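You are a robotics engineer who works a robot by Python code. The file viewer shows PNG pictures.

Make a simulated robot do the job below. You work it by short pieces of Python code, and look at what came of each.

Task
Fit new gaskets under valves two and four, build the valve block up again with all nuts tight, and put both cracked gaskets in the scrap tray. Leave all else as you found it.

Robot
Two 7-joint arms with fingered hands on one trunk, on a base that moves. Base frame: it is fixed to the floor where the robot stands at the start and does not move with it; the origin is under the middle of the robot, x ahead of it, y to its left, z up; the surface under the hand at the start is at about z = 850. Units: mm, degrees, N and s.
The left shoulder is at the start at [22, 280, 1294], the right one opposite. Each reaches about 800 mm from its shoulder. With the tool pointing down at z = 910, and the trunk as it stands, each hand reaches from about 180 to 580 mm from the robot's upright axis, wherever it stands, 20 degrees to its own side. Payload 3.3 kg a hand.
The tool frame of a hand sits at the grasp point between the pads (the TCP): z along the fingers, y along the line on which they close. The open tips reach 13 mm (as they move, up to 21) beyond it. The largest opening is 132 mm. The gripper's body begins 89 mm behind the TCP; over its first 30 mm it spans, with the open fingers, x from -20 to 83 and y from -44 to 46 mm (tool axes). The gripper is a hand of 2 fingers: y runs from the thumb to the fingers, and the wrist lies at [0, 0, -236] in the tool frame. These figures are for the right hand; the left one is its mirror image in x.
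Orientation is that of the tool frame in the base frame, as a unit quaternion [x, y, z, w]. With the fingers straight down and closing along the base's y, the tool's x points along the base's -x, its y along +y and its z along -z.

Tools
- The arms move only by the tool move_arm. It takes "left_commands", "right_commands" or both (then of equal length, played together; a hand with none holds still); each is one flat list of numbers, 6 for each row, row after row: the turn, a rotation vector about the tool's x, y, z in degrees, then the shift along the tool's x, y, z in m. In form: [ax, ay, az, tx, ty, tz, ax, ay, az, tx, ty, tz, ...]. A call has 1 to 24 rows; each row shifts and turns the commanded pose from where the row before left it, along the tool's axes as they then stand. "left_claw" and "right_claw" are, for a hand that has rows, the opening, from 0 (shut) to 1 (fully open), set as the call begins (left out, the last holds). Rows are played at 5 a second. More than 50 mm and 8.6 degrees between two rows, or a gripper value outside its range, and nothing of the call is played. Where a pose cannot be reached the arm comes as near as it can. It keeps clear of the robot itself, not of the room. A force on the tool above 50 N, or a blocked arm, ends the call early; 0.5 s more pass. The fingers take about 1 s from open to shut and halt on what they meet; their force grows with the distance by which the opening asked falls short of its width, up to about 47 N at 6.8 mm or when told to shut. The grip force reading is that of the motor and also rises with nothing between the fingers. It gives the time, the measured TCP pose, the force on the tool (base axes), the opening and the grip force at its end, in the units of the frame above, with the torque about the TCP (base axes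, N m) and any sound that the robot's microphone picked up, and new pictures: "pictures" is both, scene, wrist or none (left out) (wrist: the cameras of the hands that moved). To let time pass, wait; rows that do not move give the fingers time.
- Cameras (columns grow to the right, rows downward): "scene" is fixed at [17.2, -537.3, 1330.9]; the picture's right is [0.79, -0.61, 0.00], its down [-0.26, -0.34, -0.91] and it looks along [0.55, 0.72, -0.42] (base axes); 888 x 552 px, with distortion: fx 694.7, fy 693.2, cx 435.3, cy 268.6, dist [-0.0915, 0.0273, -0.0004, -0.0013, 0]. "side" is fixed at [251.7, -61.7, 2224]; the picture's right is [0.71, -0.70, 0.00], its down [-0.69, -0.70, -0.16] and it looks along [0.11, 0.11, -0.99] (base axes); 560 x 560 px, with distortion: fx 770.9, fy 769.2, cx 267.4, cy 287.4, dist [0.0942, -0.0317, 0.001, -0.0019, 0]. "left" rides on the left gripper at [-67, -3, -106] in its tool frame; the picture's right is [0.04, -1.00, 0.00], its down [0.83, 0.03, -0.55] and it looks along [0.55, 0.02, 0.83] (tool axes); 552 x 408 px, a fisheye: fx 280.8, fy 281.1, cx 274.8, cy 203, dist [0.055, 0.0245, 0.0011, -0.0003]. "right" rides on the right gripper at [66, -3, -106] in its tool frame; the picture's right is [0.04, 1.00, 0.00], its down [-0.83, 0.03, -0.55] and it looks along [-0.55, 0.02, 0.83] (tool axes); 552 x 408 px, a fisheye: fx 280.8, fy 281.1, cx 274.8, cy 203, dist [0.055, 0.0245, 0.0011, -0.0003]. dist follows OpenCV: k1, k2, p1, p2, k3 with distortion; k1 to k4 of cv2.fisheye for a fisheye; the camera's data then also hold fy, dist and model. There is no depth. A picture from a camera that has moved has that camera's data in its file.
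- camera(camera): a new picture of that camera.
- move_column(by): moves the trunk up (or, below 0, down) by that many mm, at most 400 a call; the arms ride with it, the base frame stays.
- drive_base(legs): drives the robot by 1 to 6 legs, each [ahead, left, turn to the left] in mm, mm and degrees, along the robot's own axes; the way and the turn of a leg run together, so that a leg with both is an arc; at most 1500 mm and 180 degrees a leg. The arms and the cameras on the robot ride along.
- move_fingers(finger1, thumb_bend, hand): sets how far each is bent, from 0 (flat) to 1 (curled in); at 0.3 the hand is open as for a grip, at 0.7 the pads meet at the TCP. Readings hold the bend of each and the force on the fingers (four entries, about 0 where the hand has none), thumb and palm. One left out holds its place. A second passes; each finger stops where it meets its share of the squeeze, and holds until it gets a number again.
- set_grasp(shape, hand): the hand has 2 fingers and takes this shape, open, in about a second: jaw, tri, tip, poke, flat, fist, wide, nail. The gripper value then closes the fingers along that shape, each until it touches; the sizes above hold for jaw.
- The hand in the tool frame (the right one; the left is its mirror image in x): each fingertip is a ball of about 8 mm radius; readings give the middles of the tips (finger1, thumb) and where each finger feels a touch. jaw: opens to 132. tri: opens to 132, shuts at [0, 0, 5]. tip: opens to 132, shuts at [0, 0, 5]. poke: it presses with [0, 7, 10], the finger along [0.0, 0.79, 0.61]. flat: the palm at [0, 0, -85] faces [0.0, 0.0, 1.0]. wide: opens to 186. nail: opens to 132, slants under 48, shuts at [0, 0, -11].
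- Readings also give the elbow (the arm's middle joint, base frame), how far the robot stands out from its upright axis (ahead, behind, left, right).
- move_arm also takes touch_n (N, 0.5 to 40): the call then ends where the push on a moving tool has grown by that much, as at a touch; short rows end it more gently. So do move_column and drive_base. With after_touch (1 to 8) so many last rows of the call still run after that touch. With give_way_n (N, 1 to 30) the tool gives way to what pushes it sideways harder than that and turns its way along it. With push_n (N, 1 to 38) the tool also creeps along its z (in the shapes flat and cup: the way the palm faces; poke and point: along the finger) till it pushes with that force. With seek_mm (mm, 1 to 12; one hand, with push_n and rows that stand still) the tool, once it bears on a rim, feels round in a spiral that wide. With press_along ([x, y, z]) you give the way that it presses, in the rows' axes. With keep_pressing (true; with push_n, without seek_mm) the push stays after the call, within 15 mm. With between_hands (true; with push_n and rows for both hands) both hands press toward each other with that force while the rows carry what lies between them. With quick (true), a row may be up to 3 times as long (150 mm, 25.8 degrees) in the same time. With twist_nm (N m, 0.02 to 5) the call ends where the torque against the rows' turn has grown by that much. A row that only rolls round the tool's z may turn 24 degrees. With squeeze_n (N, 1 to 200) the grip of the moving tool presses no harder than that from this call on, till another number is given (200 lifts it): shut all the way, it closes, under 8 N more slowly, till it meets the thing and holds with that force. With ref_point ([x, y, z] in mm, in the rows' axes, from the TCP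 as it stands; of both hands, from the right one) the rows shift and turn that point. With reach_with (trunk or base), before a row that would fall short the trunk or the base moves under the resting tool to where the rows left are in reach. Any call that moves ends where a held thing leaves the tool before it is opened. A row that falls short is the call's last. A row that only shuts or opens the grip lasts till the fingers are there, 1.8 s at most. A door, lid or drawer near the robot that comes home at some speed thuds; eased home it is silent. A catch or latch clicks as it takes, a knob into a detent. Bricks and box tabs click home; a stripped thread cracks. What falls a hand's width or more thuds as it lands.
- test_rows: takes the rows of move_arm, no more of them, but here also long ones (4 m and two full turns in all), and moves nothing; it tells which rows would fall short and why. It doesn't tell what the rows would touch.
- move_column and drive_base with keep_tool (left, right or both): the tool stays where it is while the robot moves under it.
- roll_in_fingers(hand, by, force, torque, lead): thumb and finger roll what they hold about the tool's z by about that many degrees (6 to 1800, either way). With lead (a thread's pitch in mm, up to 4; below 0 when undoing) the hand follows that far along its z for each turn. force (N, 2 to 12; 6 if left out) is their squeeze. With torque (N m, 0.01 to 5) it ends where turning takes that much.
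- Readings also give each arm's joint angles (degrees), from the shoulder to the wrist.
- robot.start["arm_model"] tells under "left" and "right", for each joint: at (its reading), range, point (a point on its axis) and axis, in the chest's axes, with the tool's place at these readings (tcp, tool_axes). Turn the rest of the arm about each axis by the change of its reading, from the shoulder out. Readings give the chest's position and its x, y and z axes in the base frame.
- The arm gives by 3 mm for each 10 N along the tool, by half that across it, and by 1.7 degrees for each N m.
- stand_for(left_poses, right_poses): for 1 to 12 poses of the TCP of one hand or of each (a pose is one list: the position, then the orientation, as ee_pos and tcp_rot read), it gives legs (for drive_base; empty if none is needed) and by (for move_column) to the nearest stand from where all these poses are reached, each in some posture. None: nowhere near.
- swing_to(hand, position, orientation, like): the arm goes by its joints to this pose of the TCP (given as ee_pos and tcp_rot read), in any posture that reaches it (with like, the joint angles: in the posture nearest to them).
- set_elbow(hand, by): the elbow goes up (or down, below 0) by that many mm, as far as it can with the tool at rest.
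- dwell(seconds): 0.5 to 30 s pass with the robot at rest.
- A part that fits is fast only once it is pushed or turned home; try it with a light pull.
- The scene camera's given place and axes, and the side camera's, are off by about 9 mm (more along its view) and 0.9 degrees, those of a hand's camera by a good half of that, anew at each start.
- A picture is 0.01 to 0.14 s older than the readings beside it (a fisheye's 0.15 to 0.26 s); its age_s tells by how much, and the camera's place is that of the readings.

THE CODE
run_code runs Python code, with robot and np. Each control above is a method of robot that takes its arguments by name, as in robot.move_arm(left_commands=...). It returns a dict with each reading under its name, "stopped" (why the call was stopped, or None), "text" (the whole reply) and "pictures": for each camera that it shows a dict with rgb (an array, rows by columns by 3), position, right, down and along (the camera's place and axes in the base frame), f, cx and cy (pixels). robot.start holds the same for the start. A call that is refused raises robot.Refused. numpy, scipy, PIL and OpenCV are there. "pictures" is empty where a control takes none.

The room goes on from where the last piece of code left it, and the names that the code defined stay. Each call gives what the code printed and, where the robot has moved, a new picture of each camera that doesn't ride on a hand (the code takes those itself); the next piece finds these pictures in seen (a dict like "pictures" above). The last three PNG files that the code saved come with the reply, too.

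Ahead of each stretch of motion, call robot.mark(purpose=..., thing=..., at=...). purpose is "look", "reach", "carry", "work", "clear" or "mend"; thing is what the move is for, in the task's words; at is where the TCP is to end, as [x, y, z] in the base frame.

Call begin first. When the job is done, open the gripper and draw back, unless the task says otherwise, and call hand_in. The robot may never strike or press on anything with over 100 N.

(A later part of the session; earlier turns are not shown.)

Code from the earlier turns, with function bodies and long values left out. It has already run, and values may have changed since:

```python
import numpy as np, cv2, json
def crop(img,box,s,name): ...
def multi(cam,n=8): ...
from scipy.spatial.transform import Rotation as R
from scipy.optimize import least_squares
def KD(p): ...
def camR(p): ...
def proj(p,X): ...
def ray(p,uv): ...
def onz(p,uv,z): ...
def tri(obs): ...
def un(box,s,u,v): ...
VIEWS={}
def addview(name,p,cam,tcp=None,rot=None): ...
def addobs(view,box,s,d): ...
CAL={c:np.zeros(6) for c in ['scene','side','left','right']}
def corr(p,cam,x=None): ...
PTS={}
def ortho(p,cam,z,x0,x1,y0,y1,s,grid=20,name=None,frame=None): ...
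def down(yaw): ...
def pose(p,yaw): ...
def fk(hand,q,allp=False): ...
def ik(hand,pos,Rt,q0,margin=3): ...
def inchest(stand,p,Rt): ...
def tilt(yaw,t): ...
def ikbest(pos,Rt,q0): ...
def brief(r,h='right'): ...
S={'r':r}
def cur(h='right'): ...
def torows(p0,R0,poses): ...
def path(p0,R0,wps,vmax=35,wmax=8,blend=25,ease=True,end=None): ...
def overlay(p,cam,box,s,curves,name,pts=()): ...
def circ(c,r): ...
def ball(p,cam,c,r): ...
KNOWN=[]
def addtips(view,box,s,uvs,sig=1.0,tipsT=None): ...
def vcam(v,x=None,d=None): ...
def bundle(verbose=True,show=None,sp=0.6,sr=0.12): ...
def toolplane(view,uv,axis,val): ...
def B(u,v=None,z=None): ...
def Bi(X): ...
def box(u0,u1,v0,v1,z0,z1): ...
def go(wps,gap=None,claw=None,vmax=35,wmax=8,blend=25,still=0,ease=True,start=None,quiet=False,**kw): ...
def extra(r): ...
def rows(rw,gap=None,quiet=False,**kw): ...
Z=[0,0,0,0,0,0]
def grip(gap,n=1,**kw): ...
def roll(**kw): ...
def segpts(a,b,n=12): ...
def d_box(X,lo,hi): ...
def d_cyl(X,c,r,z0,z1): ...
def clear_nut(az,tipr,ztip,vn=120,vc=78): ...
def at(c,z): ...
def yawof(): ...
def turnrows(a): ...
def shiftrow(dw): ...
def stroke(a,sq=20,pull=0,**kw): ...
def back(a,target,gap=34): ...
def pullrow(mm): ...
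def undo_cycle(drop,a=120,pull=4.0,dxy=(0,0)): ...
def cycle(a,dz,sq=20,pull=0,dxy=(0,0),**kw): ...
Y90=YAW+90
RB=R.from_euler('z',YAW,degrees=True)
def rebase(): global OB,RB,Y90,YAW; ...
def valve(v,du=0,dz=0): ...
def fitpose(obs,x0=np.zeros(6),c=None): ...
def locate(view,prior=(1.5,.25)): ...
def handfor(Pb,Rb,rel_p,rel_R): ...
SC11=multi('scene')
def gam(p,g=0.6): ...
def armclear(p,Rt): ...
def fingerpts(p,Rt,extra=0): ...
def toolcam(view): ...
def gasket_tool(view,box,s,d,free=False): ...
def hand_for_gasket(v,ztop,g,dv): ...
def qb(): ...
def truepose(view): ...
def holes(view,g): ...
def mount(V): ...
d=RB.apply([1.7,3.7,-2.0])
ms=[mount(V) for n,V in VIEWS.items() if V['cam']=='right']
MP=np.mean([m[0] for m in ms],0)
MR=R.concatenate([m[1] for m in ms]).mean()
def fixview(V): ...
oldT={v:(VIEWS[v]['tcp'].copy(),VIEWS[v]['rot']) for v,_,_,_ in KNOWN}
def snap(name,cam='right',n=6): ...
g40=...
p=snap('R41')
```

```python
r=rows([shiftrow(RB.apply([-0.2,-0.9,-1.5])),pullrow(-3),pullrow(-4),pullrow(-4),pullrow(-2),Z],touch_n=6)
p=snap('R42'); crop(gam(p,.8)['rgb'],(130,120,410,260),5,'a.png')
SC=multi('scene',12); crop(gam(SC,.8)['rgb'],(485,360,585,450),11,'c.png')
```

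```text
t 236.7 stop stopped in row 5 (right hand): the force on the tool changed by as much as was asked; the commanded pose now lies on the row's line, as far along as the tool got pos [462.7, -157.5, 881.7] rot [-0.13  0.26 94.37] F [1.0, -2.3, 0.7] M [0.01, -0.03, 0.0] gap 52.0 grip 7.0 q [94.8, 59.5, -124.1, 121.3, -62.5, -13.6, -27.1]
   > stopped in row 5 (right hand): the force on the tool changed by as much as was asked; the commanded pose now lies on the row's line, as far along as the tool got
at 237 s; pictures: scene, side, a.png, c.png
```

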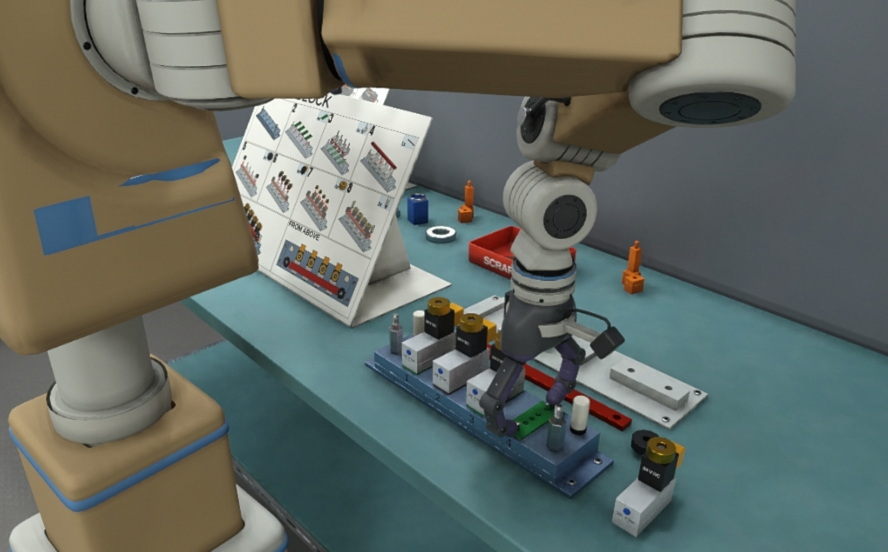

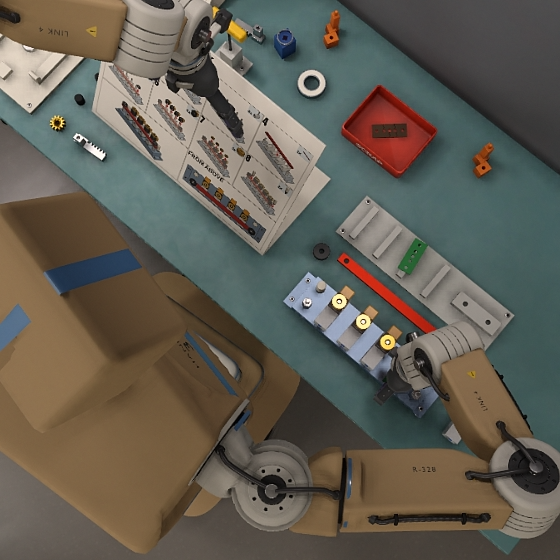

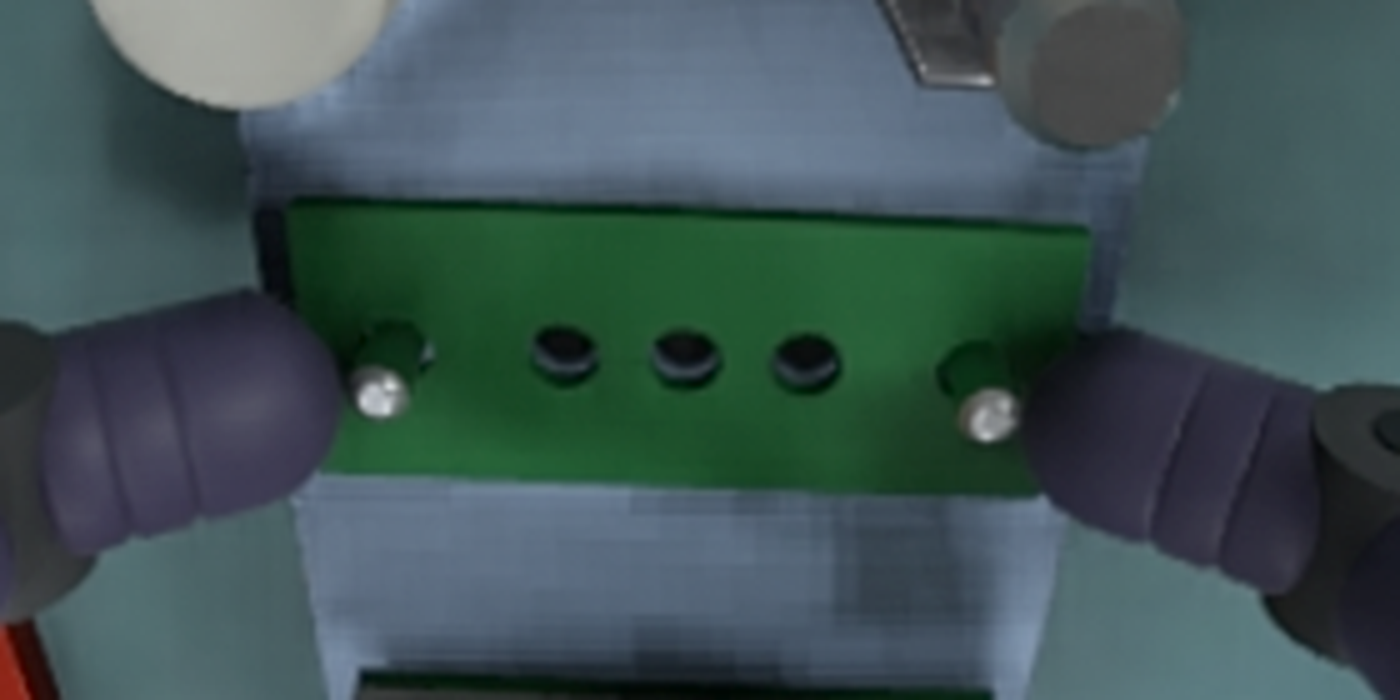

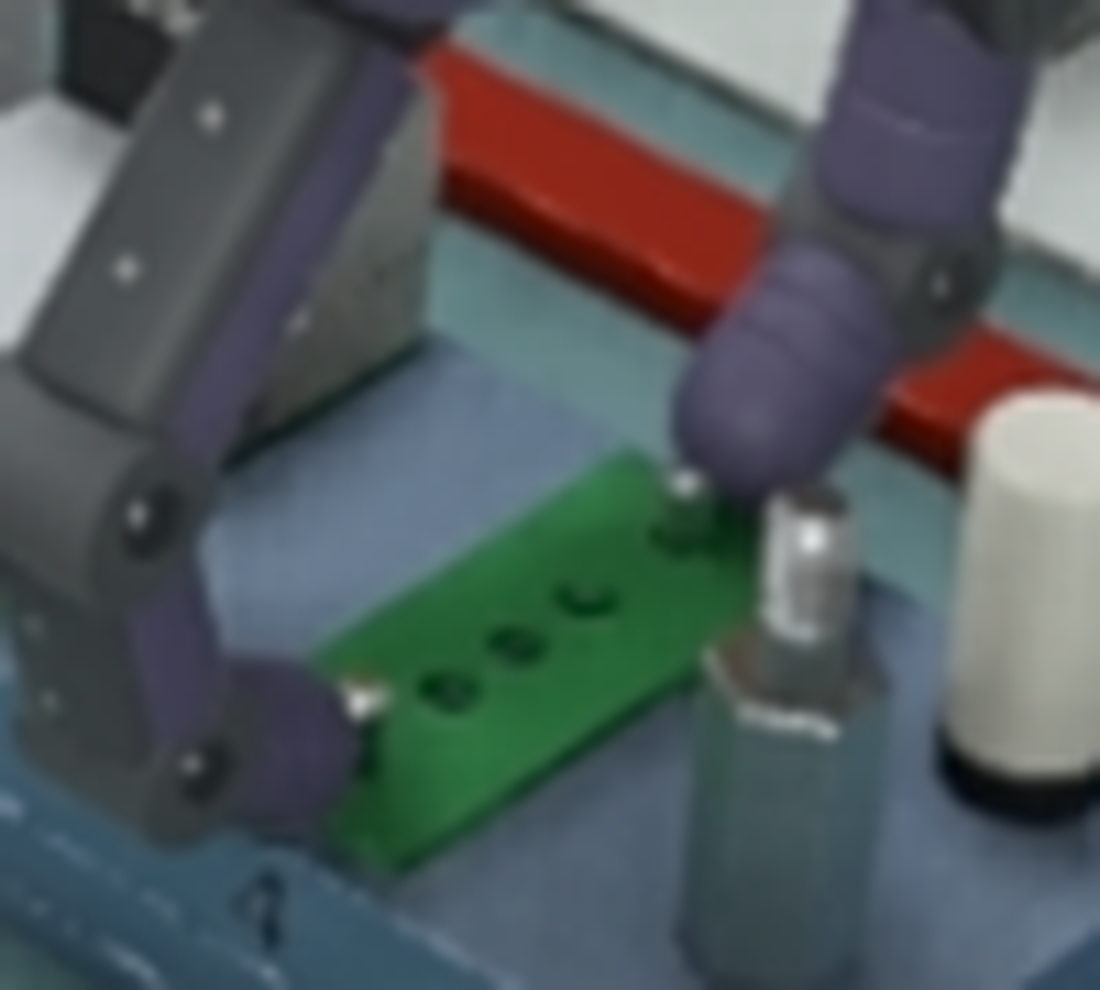

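```python
VM=dict(tfl=(-32,12.5,31.2),tfr=(-32,-12.5,31.2),bfr=(-32,-12.5,0),bfl=(-32,12.5,0),trr=(32,-12.5,31.2),brr=(32,-12.5,0),trl=(32,12.5,31.2),nut=(14,0,70.9))
def fitvalve(obs,x0,flat=False):
    # pose of the valve's bottom centre in the block frame
    def T(x,X): return B(R.from_rotvec(np.radians(x[3:])).apply(np.array(X,float))+x[:3])
    def f(x):
        e=np.concatenate([(proj(q,T(x,VM[k]))[0]-uv) for q,k,uv in obs]); return np.r_[e,x[3:5]*(5 if flat else 0.01),(x[2]-x0[2])*(1 if flat else 0)]
    s=least_squares(f,np.array(x0,float),loss='soft_l1',f_scale=.7); print('valve at',s.x[:3],'rot',s.x[3:],'res',s.fun[:-3].reshape(-1,2).round(1).tolist()); return s.x
def vobs(q,box,s,d): return [(q,k,un(box,s,*uv)) for k,uv in d.items()]
xv=fitvalve(vobs(corr(SC11,'scene'),(480,330),5,dict(tfl=(685,841),tfr=(803,912),bfr=(781,1036),bfl=(660,962),trr=(980,745),brr=(960,852),nut=(908,577))),[0,-215,850.6,0,0,0],flat=True)
robot.mark(purpose='clear',thing='new gasket of valve four',at=list(B(0,-78,925)))
r=rows([pullrow(1.5),pullrow(6),pullrow(14),pullrow(14)],gap=57)
p=snap('R43'); crop(gam(p,.8)['rgb'],(130,60,410,260),4.5,'a.png')
def valve_grip(xv,dz=0):
    Rv=RB*R.from_rotvec(np.radians(xv[3:])); return B(xv[:3])+Rv.apply([23.3,0,53+dz]),down(Y90+xv[5])
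robot.mark(purpose='reach',thing='valve four',at=list(valve_grip(xv)[0]))
r=robot.set_grasp(shape='tip',hand='right'); S['r']=r
hp,hR=valve_grip(xv,38)
r=go([(B(5,-78,968),down(Y90)),(at(hp,968),hR),(hp,hR)],gap=58,vmax=32,blend=22,still=1)
p=snap('R44'); crop(gam(p,.8)['rgb'],(130,20,410,330),4,'b.png')
```

```text
valve at [   0.73 -214.06  850.5 ] rot [-0.01 -0.02  1.34] res [[-0.4, -0.5], [0.4, -0.3], [-0.4, 0.4], [0.1, 0.6], [0.7, -3.1], [-0.8, 0.3], [0.3, 0.2]]
t 238.0 stop None pos [463.8, -156.6, 916.5] rot [-0.26 -0.   94.46] F [0.3, -0.8, -0.7] M [-0.01, 0.0, -0.01] gap 57.1 grip 0.1 q [100.5, 61.5, -121.8, 125.9, -68.5, -9.5, -23.5]
t 241.1 stop None pos [496.5, -293.8, 940.9] rot [ 0.39 -0.13 96.  ] F [0.7, -0.5, -0.1] M [-0.02, -0.01, 0.03] gap 57.6 grip 0.0 q [106.9, 79.6, -119.3, 105.1, -76.5, -0.5, -61.9]
at 241 s; pictures: scene, side, a.png, b.png
```

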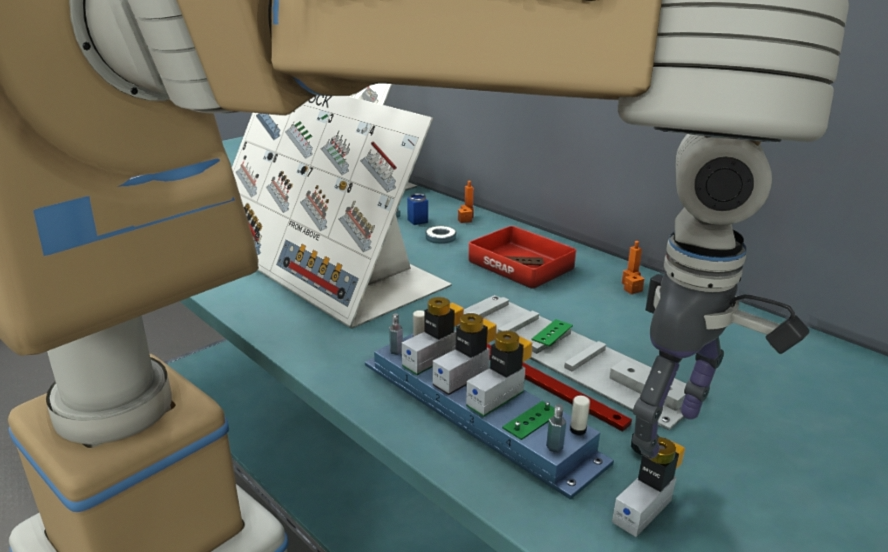

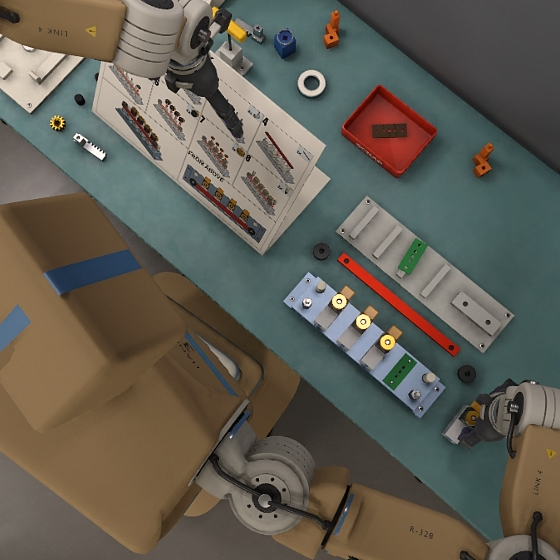

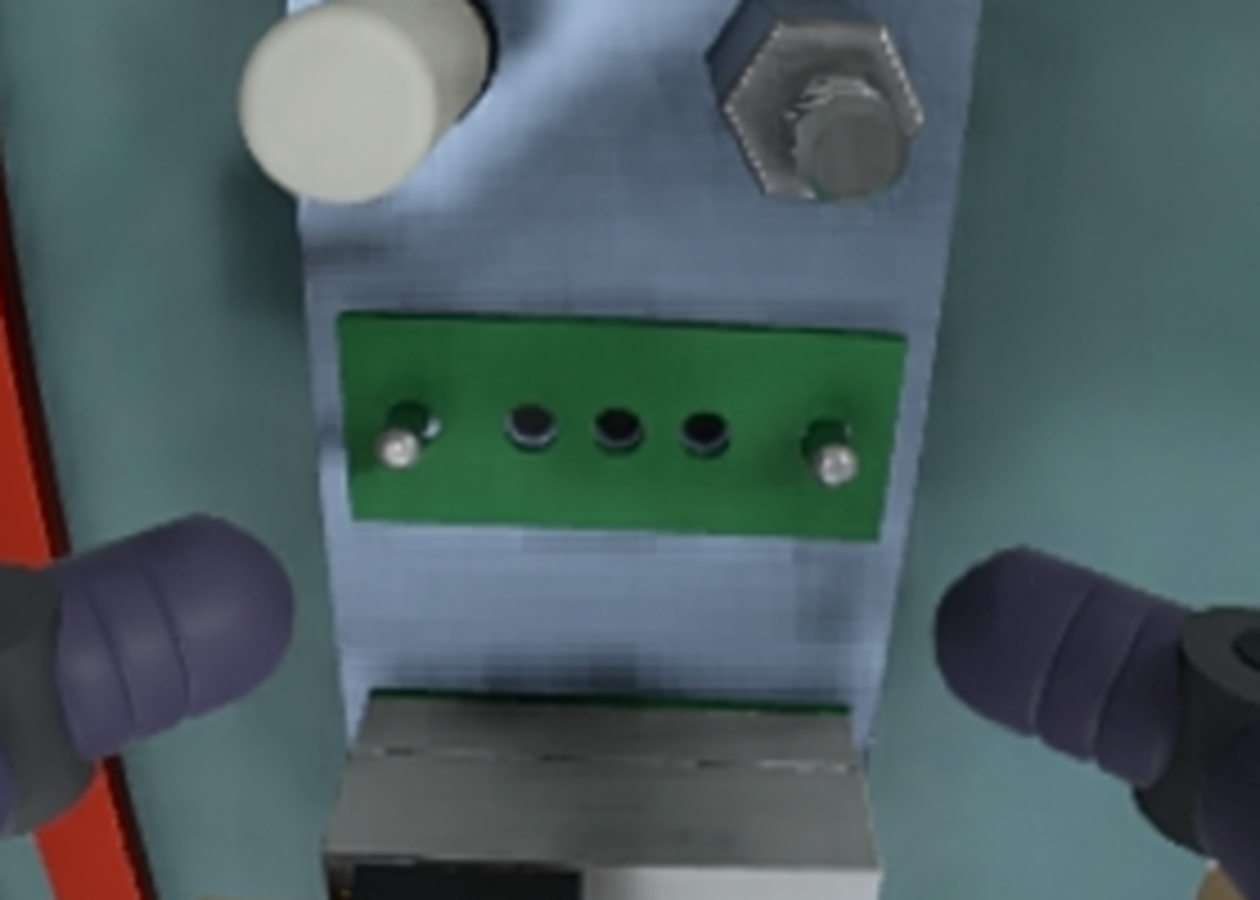

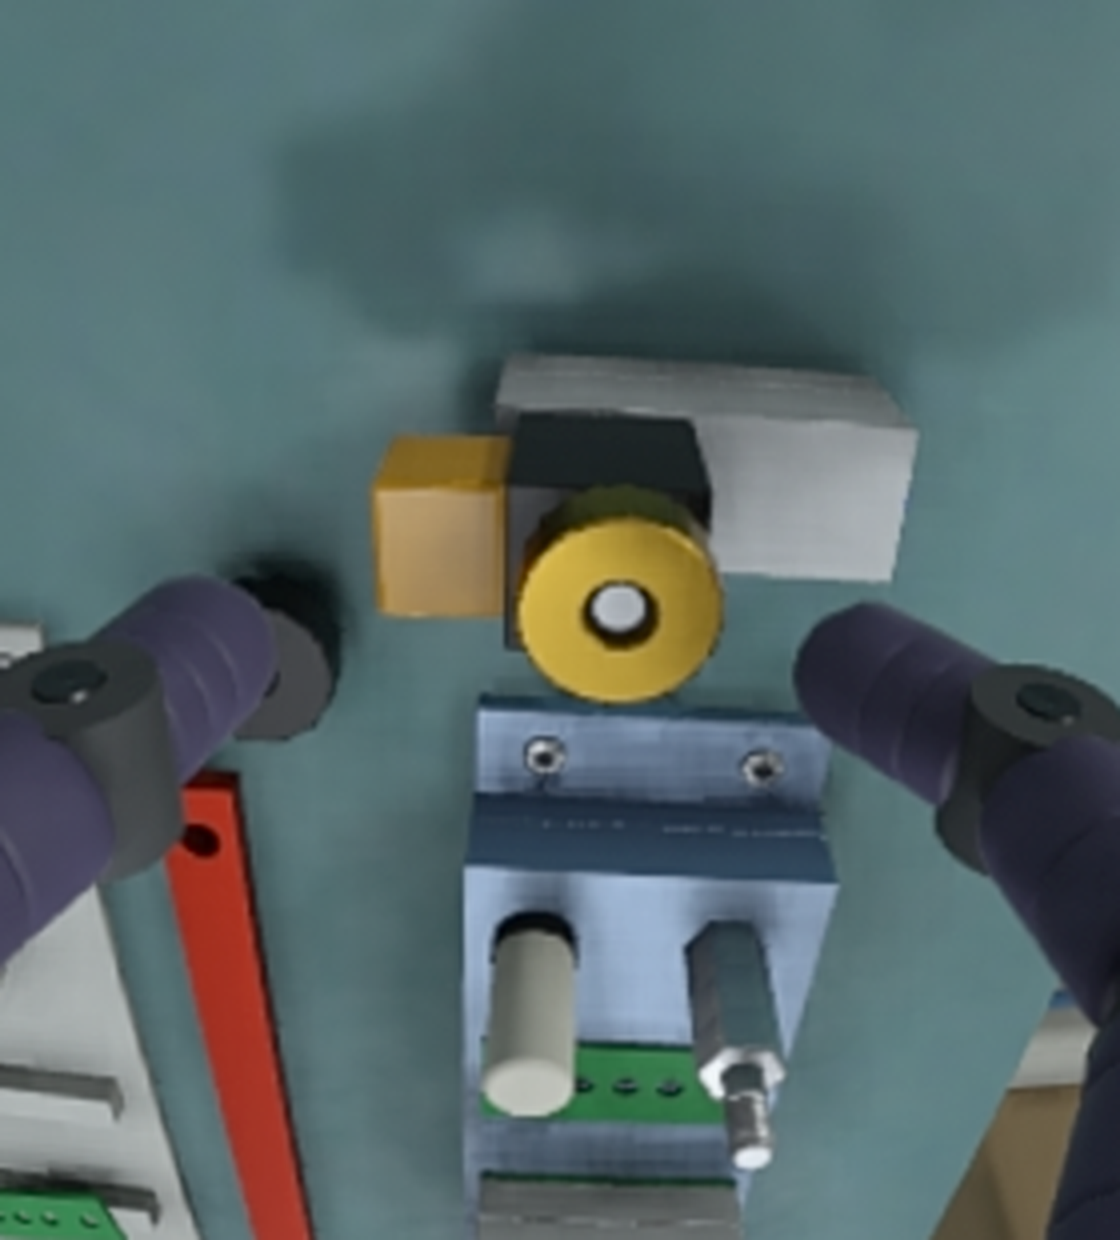

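```python
addobs('R44',(130,20),4,dict(bRr=(544,756),bRf=(762,768),kRr=(465,866),kRf=(838,884),stR=(751,1156),sR=(527,1087)))
locate('R44'); q=vcam('R44')
xv=fitvalve(vobs(q,(130,20),4,dict(brr=(508,355),bfr=(871,377),trr=(496,406),tfr=(919,433),tfl=(891,581),nut=(620,612))),[0,-215,850.6,0,0,0],flat=True)
for nm,uv,z in [('plug a',(374,488),906.8),('plug b',(381,614),906.8),('plug c',(503,485),906.8),('plug d',(503,617),906.8),('coil a',(509,484),911.6),('coil b',(711,488),911.6),('coil c',(504,648),911.6)]:
    X=Bi(onz(q,un((130,20),4,*uv),z))[0]; print(nm,R.from_euler('z',-xv[5],degrees=True).apply(X-xv[:3]))
q0=vcam('R20')
for nm,uv,z in [('plug a',(72,602),938.5),('plug b',(82,752),938.5),('plug c',(222,600),938.5),('plug d',(222,755),938.5)]:
    print('before',nm,Bi(onz(q0,un((190,0),4.5,*uv),z))[0]-[0,-78,882.3])
```

```text
R44 corr [ 0.23 -0.1  -0.93  0.01 -0.07 -0.09] rms px 0.32 true tcp in block [  22.18 -214.94  941.13]
valve at [   0.19 -213.59  849.87] rot [ 0.01 -0.03  1.12] res [[-0.2, -0.3], [0.6, -0.1], [-0.5, 0.3], [0.3, 0.2], [0.3, 0.1], [-0.3, -0.1]]
plug a [45.53 -9.3  56.93]
plug b [45.33  8.97 56.93]
plug c [ 28.96 -10.23  56.93]
plug d [28.7   8.76 56.93]
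coil a [ 27.95 -12.25  61.73]
coil b [  3.2  -13.    61.73]
coil c [28.25 10.84 61.73]
before plug a [45.07 -9.31 56.2 ]
before plug b [45.19  9.64 56.2 ]
before plug c [27.97 -9.86 56.2 ]
before plug d [28.27  9.52 56.2 ]
at 241 s; pictures: none, as the robot has not moved
```

```python
tp,tR=valve_grip(xv)
r=go([(tp,tR)],start=truepose('R44'),gap=55,vmax=13,still=1)
r=grip(0,n=2,squeeze_n=30)
p=snap('R45'); crop(gam(p,.8)['rgb'],(130,20,410,330),3.5,'a.png')
robot.mark(purpose='carry',thing='valve four',at=list(B(23.3,-78,935.3)))
r=rows([pullrow(6),pullrow(12),Z]); print(r['right_fingertips'],r['right_finger forces'])
p=snap('R46'); crop(gam(p,.8)['rgb'],(130,20,410,330),3.5,'b.png')
SC=multi('scene'); crop(SC['rgb'],(580,380,720,552),6,'c.png')
```

```text
t 242.3 stop None pos [498.1, -290.8, 903.4] rot [ 0.26 -0.   95.91] F [-1.5, 0.0, -0.4] M [0.0, 0.01, -0.01] gap 55.4 grip 0.0 q [99.6, 76.7, -122.4, 101.6, -66.5, -2.6, -62.6]
t 243.8 stop None pos [498.1, -290.9, 903.3] rot [ 0.39 -0.13 95.91] F [1.3, 0.7, -0.5] M [0.01, -0.01, 0.02] gap 38.9 grip 29.6 q [99.6, 76.8, -122.4, 101.7, -66.4, -2.6, -62.6]
   tips [[0.4, 26.9, 5.3], [-0.3, -27.4, 4.2]] [28.7, 0.0, 0.0, 0.0, 29.1, 0.1]
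t 244.6 stop None pos [498.2, -290.3, 921.8] rot [ 0.13 -0.26 95.84] F [0.4, 1.0, -1.3] M [0.0, -0.03, 0.01] gap 38.9 grip 30.4 q [102.5, 78.1, -120.6, 103.7, -70.8, -2.1, -61.9]
[[0.4, 26.9, 5.3], [-0.3, -27.4, 4.2]] [28.8, 0.1, 0.1, 0.0, 28.9, 0.1]
at 245 s; pictures: scene, side, a.png, b.png, c.png
```

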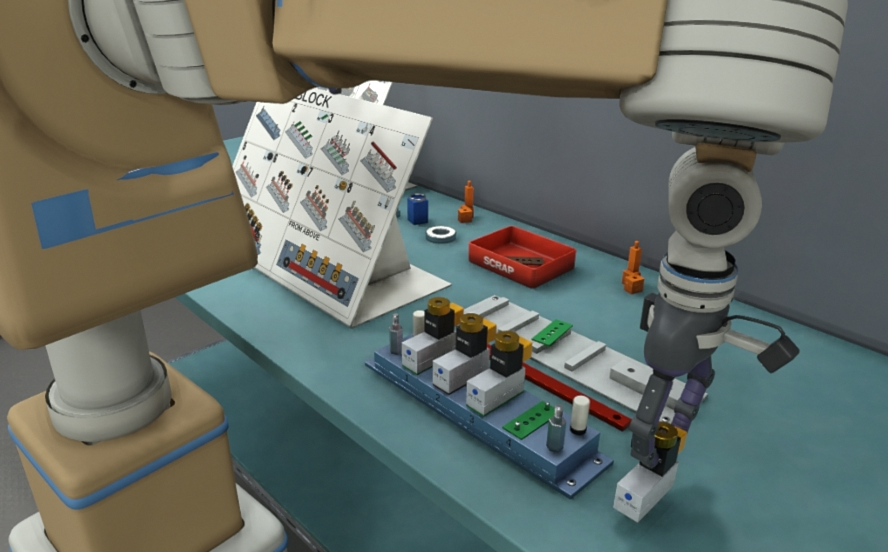

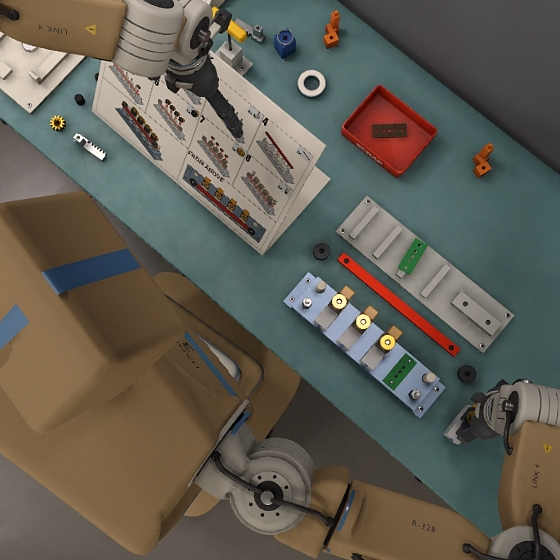

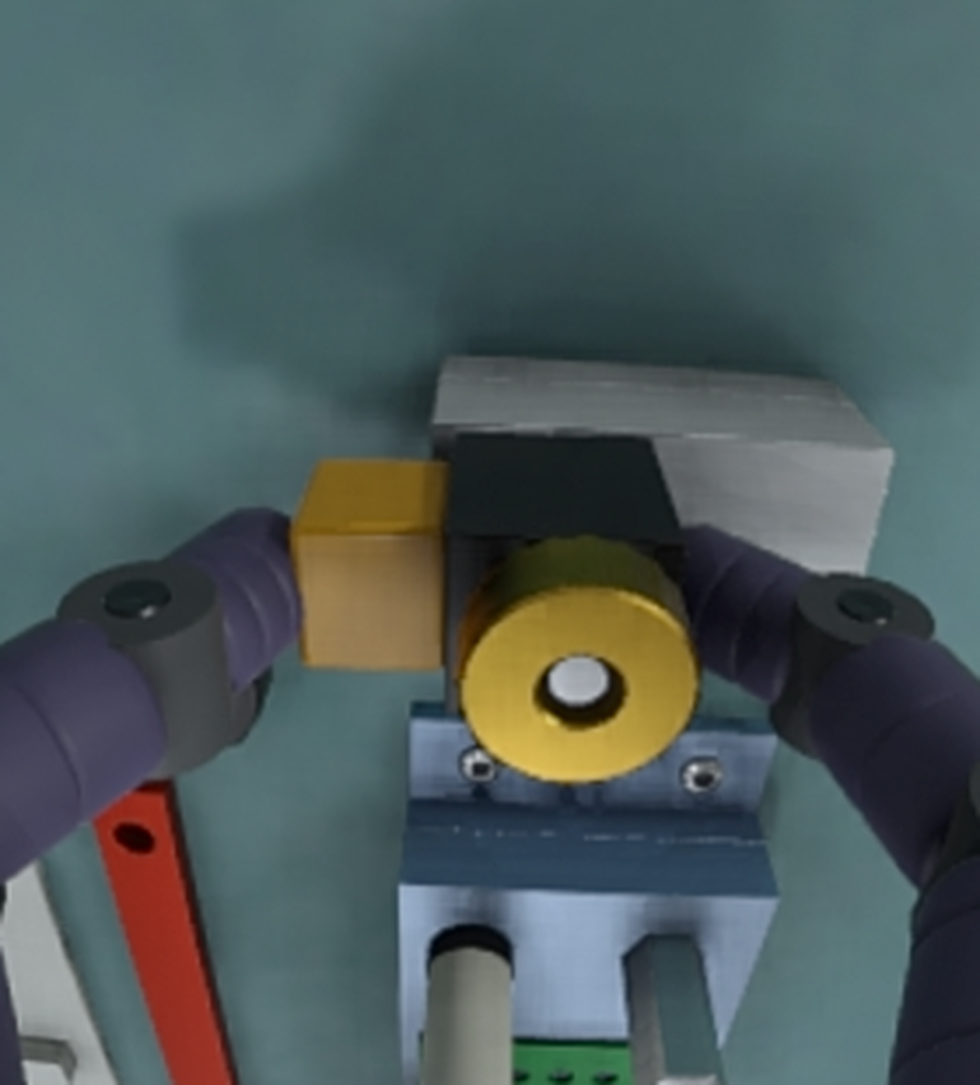

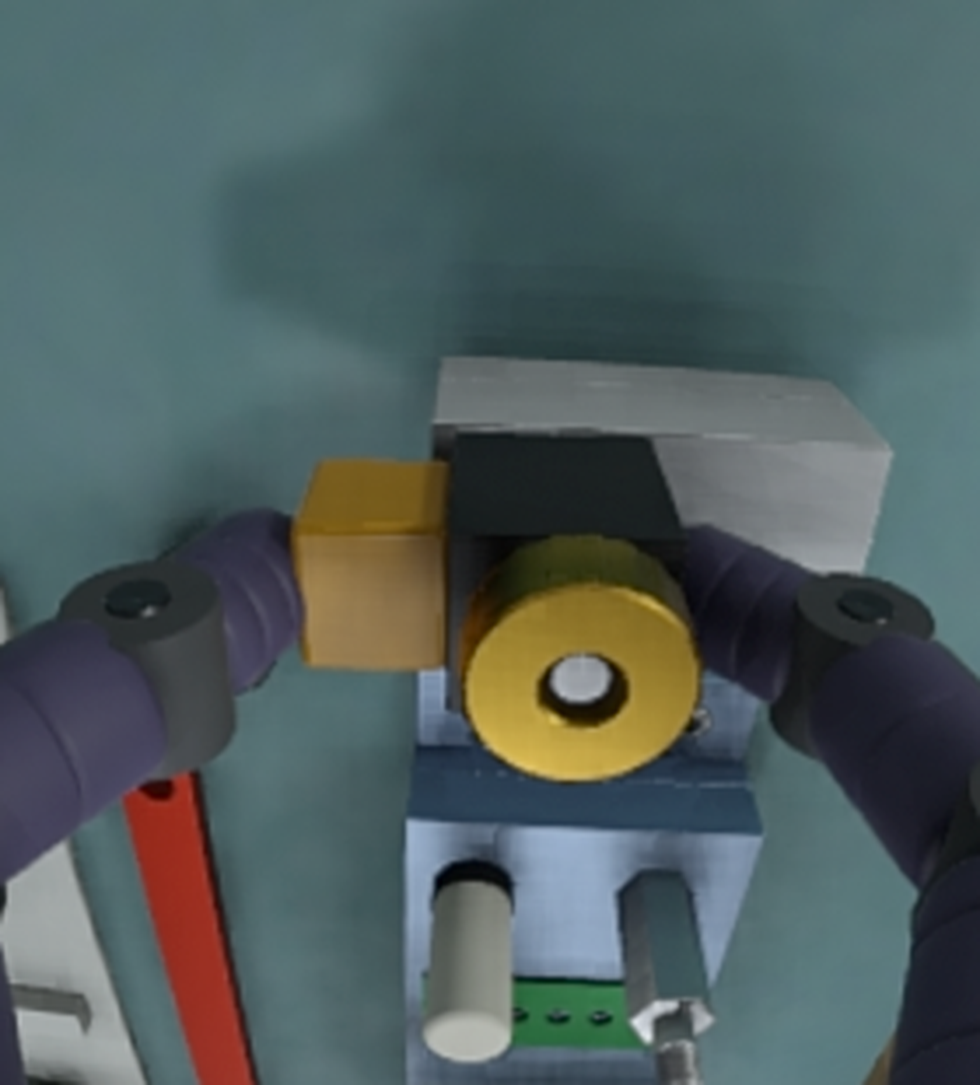

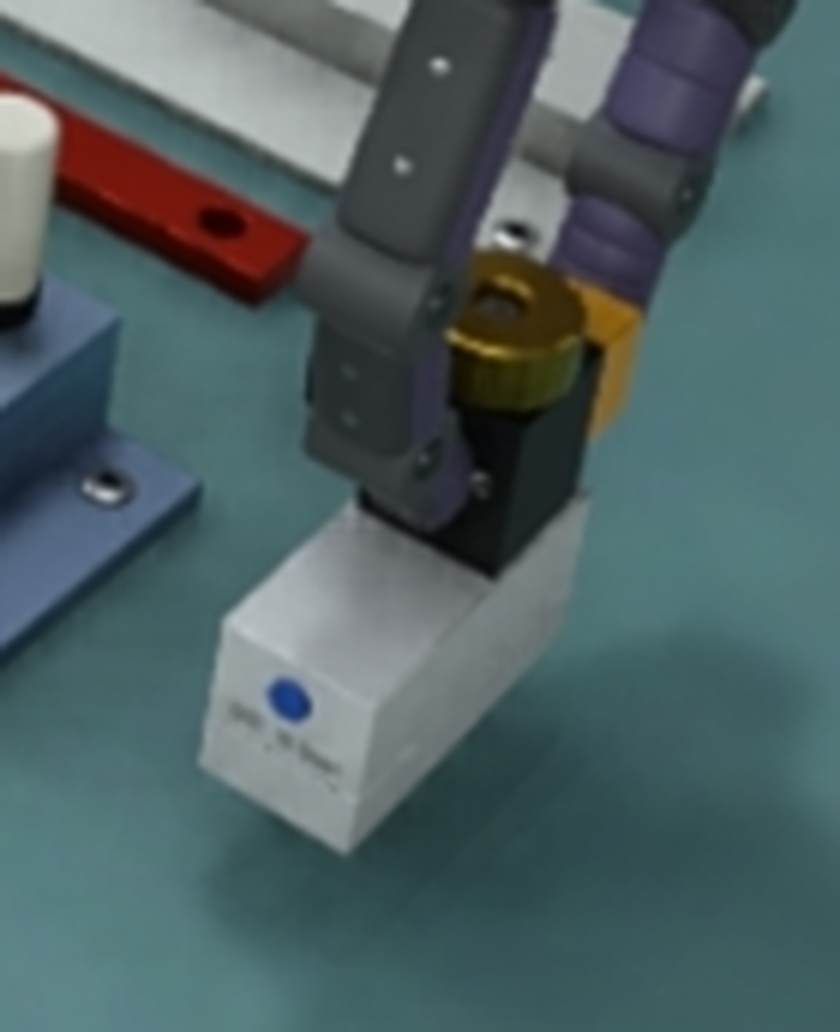

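```python
def valve_tool(view,box,s,d):
    q=toolcam(view); R0=down(90).inv()
    X=np.array([VM[k] for k in d],float); U=np.array([un(box,s,*d[k]) for k in d])
    f=lambda x: (proj(q,(R0*R.from_rotvec(np.radians(x[3:]))).apply(X)+x[:3])-U).ravel()
    s_=least_squares(f,[0,23,53,0,0,0]); print(view,'valve bottom in tool',s_.x[:3],'rot',s_.x[3:],'rms',np.sqrt((s_.fun**2).mean()).round(2)); return s_.x[:3],R0*R.from_rotvec(np.radians(s_.x[3:]))
vp,vR=valve_tool('R46',(130,20),3.5,dict(brr=(442,357),bfr=(829,382),trr=(433,422),tfr=(892,451),nut=(582,686)))
tp,tR=handfor(B(0,-78,895),RB,vp,vR); print(tp,(tR*down(0).inv()).as_rotvec(degrees=True))
p0,R0=cur()
r=go([(at(p0,1000),R0),(at(tp,1000),tR),(tp,tR)],vmax=26,blend=14,still=2)
p=snap('R47'); crop(gam(p,.8)['rgb'],(150,0,410,300),4,'a.png')
SC47=multi('scene',12); crop(gam(SC47,.8)['rgb'],(470,330,600,460),8,'b.png')
```

```text
R46 valve bottom in tool [ 0.54 24.09 53.65] rot [-0.   -0.83 -0.35] rms 0.46
[ 488.5  -155.49  948.29] [ 0.63  0.68 94.94]
t 247.3 stop None pos [489.0, -154.6, 946.5] rot [ 0.52  0.9  94.94] F [-0.1, -0.4, -1.7] M [0.01, -0.01, -0.01] gap 38.8 grip 30.1 q [107.2, 58.2, -123.7, 120.8, -69.4, -1.5, -25.9]
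at 247 s; pictures: scene, side, a.png, b.png
```

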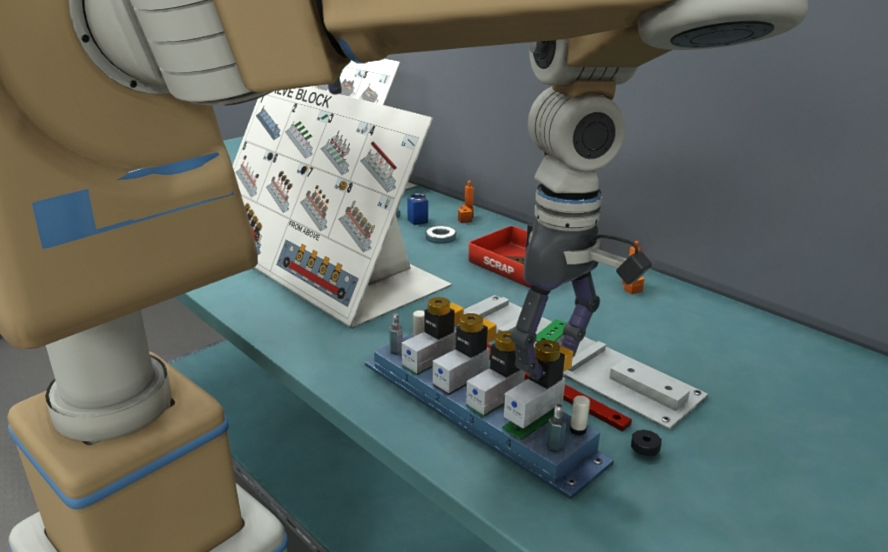

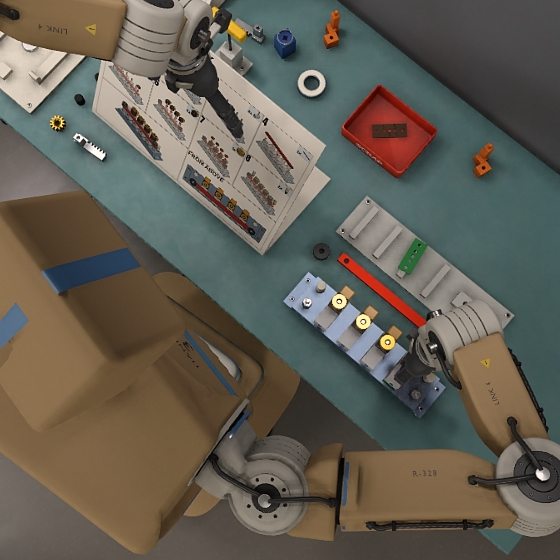

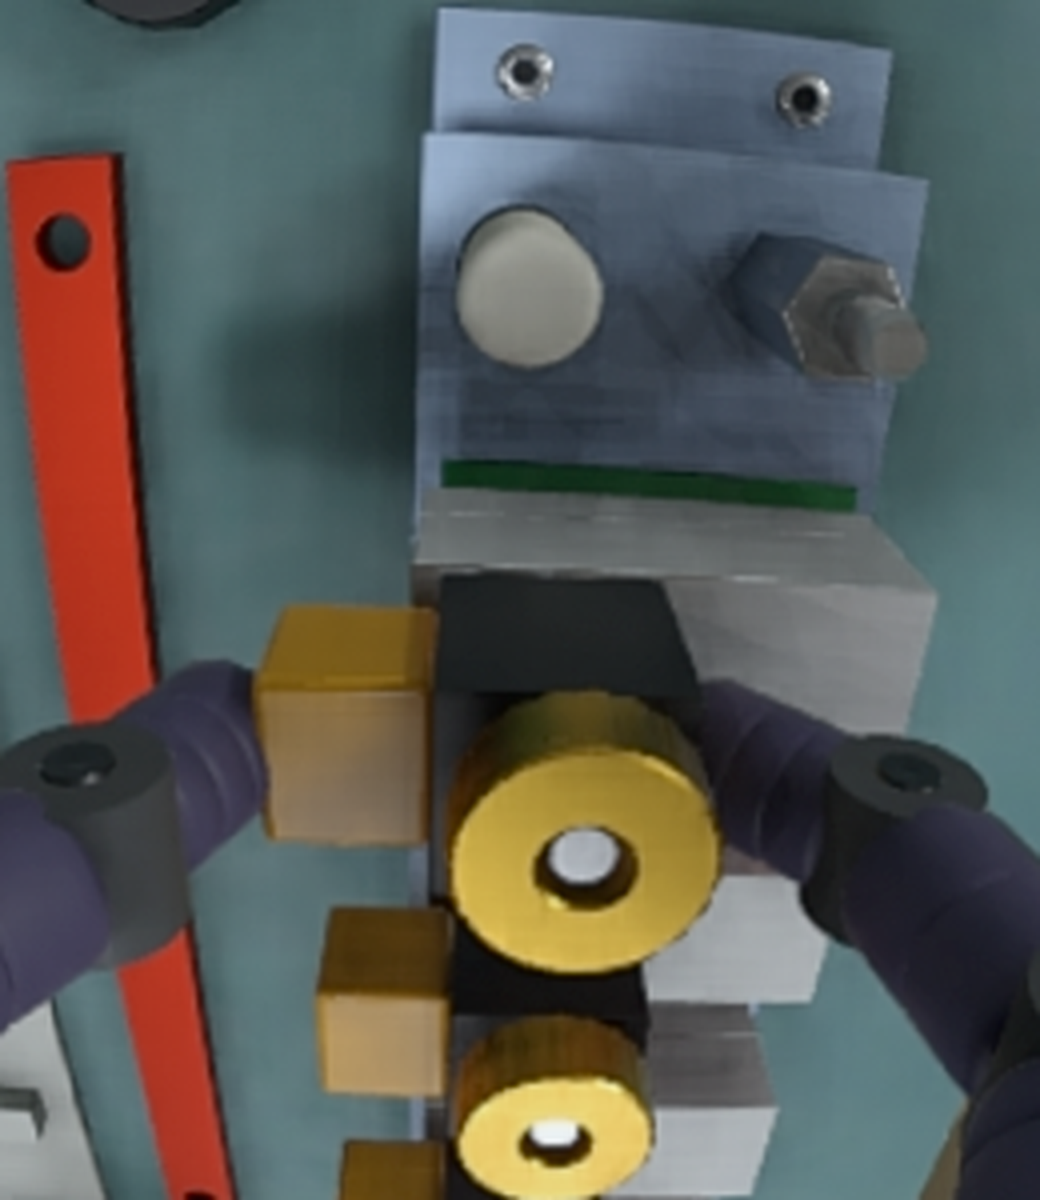

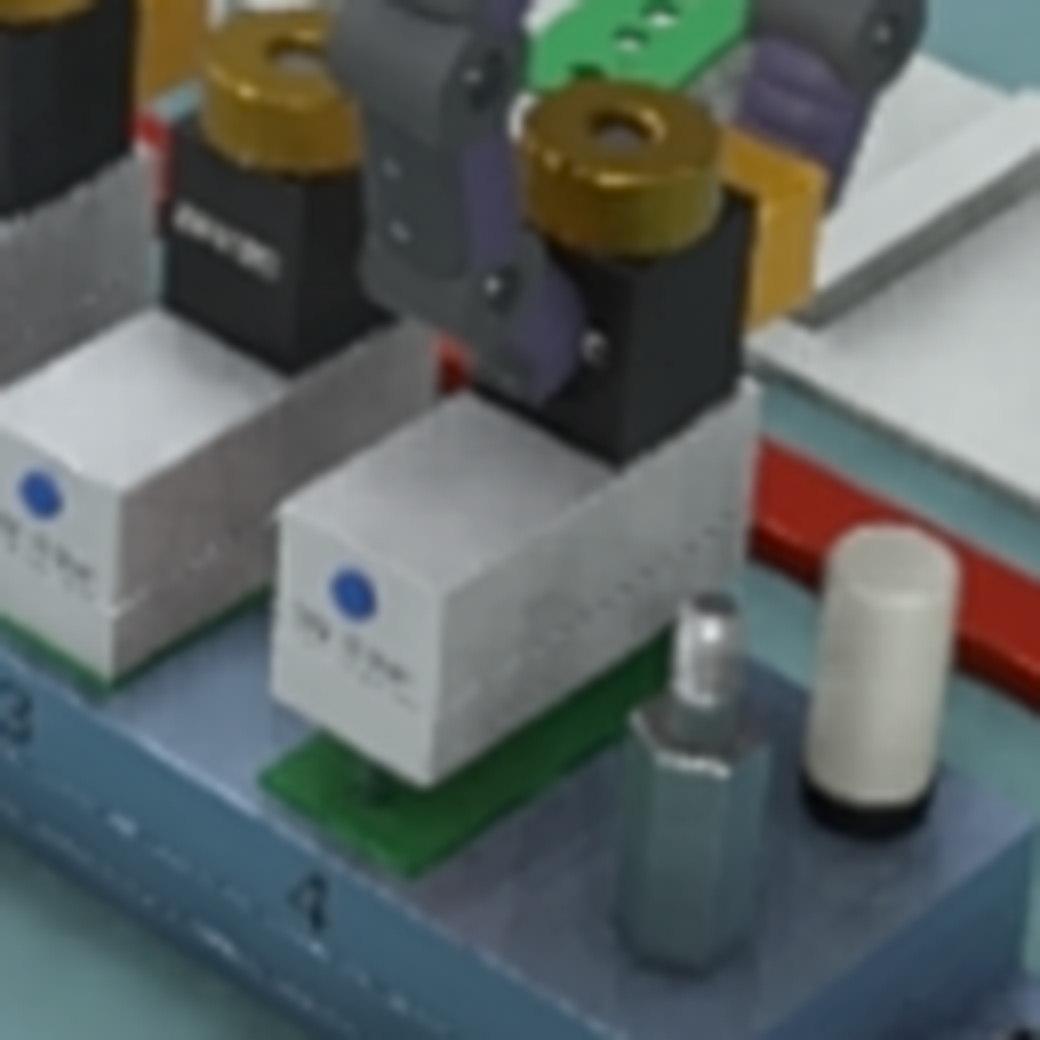

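```python
addobs('R47',(150,0),4,dict(bRr=(524,72),bRf=(804,99),pRr=(438,8),pRf=(893,50),kRr=(422,133),kRf=(930,181),sR=(530,296),stR=(896,348),hxA=(786,313),hxC=(822,259),hxD=(889,265),c3=(556,1139)))
locate('R47')
o=vobs(vcam('R47'),(150,0),4,dict(brr=(425,489),bfr=(867,516),trr=(414,562),tfr=(938,596),nut=(585,863)))
xa=fitvalve(o,[0,-78,894,0,0,0])
o2=vobs(corr(SC47,'scene'),(470,330),8,dict(tfl=(280,511),tfr=(441,601),bfr=(428,788),bfl=(272,695),trr=(762,388),nut=(624,128)))
xb=fitvalve(o+o2,[0,-78,894,0,0,0])
print('gasket edge',Bi(onz(vcam('R47'),[un((150,0),4,442,461),un((150,0),4,857,488)],880.5)))
print('scene gasket',Bi(onz(corr(SC47,'scene'),[un((470,330),8,258,778),un((470,330),8,410,868)],882.6)))
```

```text
R47 corr [ 1.04  1.03 -0.88  0.13 -0.14 -0.06] rms px 0.4 true tcp in block [ 26.55 -76.47 945.99]
valve at [  1.66 -76.89 892.48] rot [0.13 0.05 0.  ] res [[0.2, -0.4], [-0.3, -0.2], [-0.3, 1.0], [0.5, 0.4], [0.0, -0.4]]
valve at [  1.81 -77.13 893.1 ] rot [ 0.32 -0.    0.04] res [[-0.2, -0.5], [-0.2, -0.4], [-0.6, 0.8], [0.8, 0.1], [0.0, -0.5], [0.4, -1.3], [-0.4, -1.4], [-1.0, 0.8], [-0.4, 0.9], [0.0, -0.7], [-0.1, 0.5]]
gasket edge [[ 31.77 -89.96 880.5 ]
 [-32.59 -89.99 880.5 ]]
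scene gasket [[-32.21 -65.33 882.6 ]
 [-31.65 -90.11 882.6 ]]
at 247 s; pictures: none, as the robot has not moved
```

```python
r=rows([shiftrow(RB.apply([-1.7,-1.0,-0.8])),pullrow(-2),pullrow(-3),pullrow(-3),pullrow(-3),pullrow(-3),Z],touch_n=7)
p=snap('R48'); crop(gam(p,.8)['rgb'],(150,0,410,300),3.5,'a.png')
SC48=multi('scene',12); overlay(gam(SC48,.8),'scene',(470,330,600,460),8,box(-32,32,-90.5,-65.5,882.3,913.5),'b.png');
```

```text
t 248.9 stop None pos [488.8, -155.6, 934.6] rot [ 0.64  0.77 94.94] F [0.2, 1.1, 4.2] M [0.01, -0.04, -0.06] gap 38.5 grip 29.6 q [105.0, 58.5, -124.1, 119.9, -67.9, -3.3, -27.0]
at 249 s; pictures: scene, side, a.png, b.png
```

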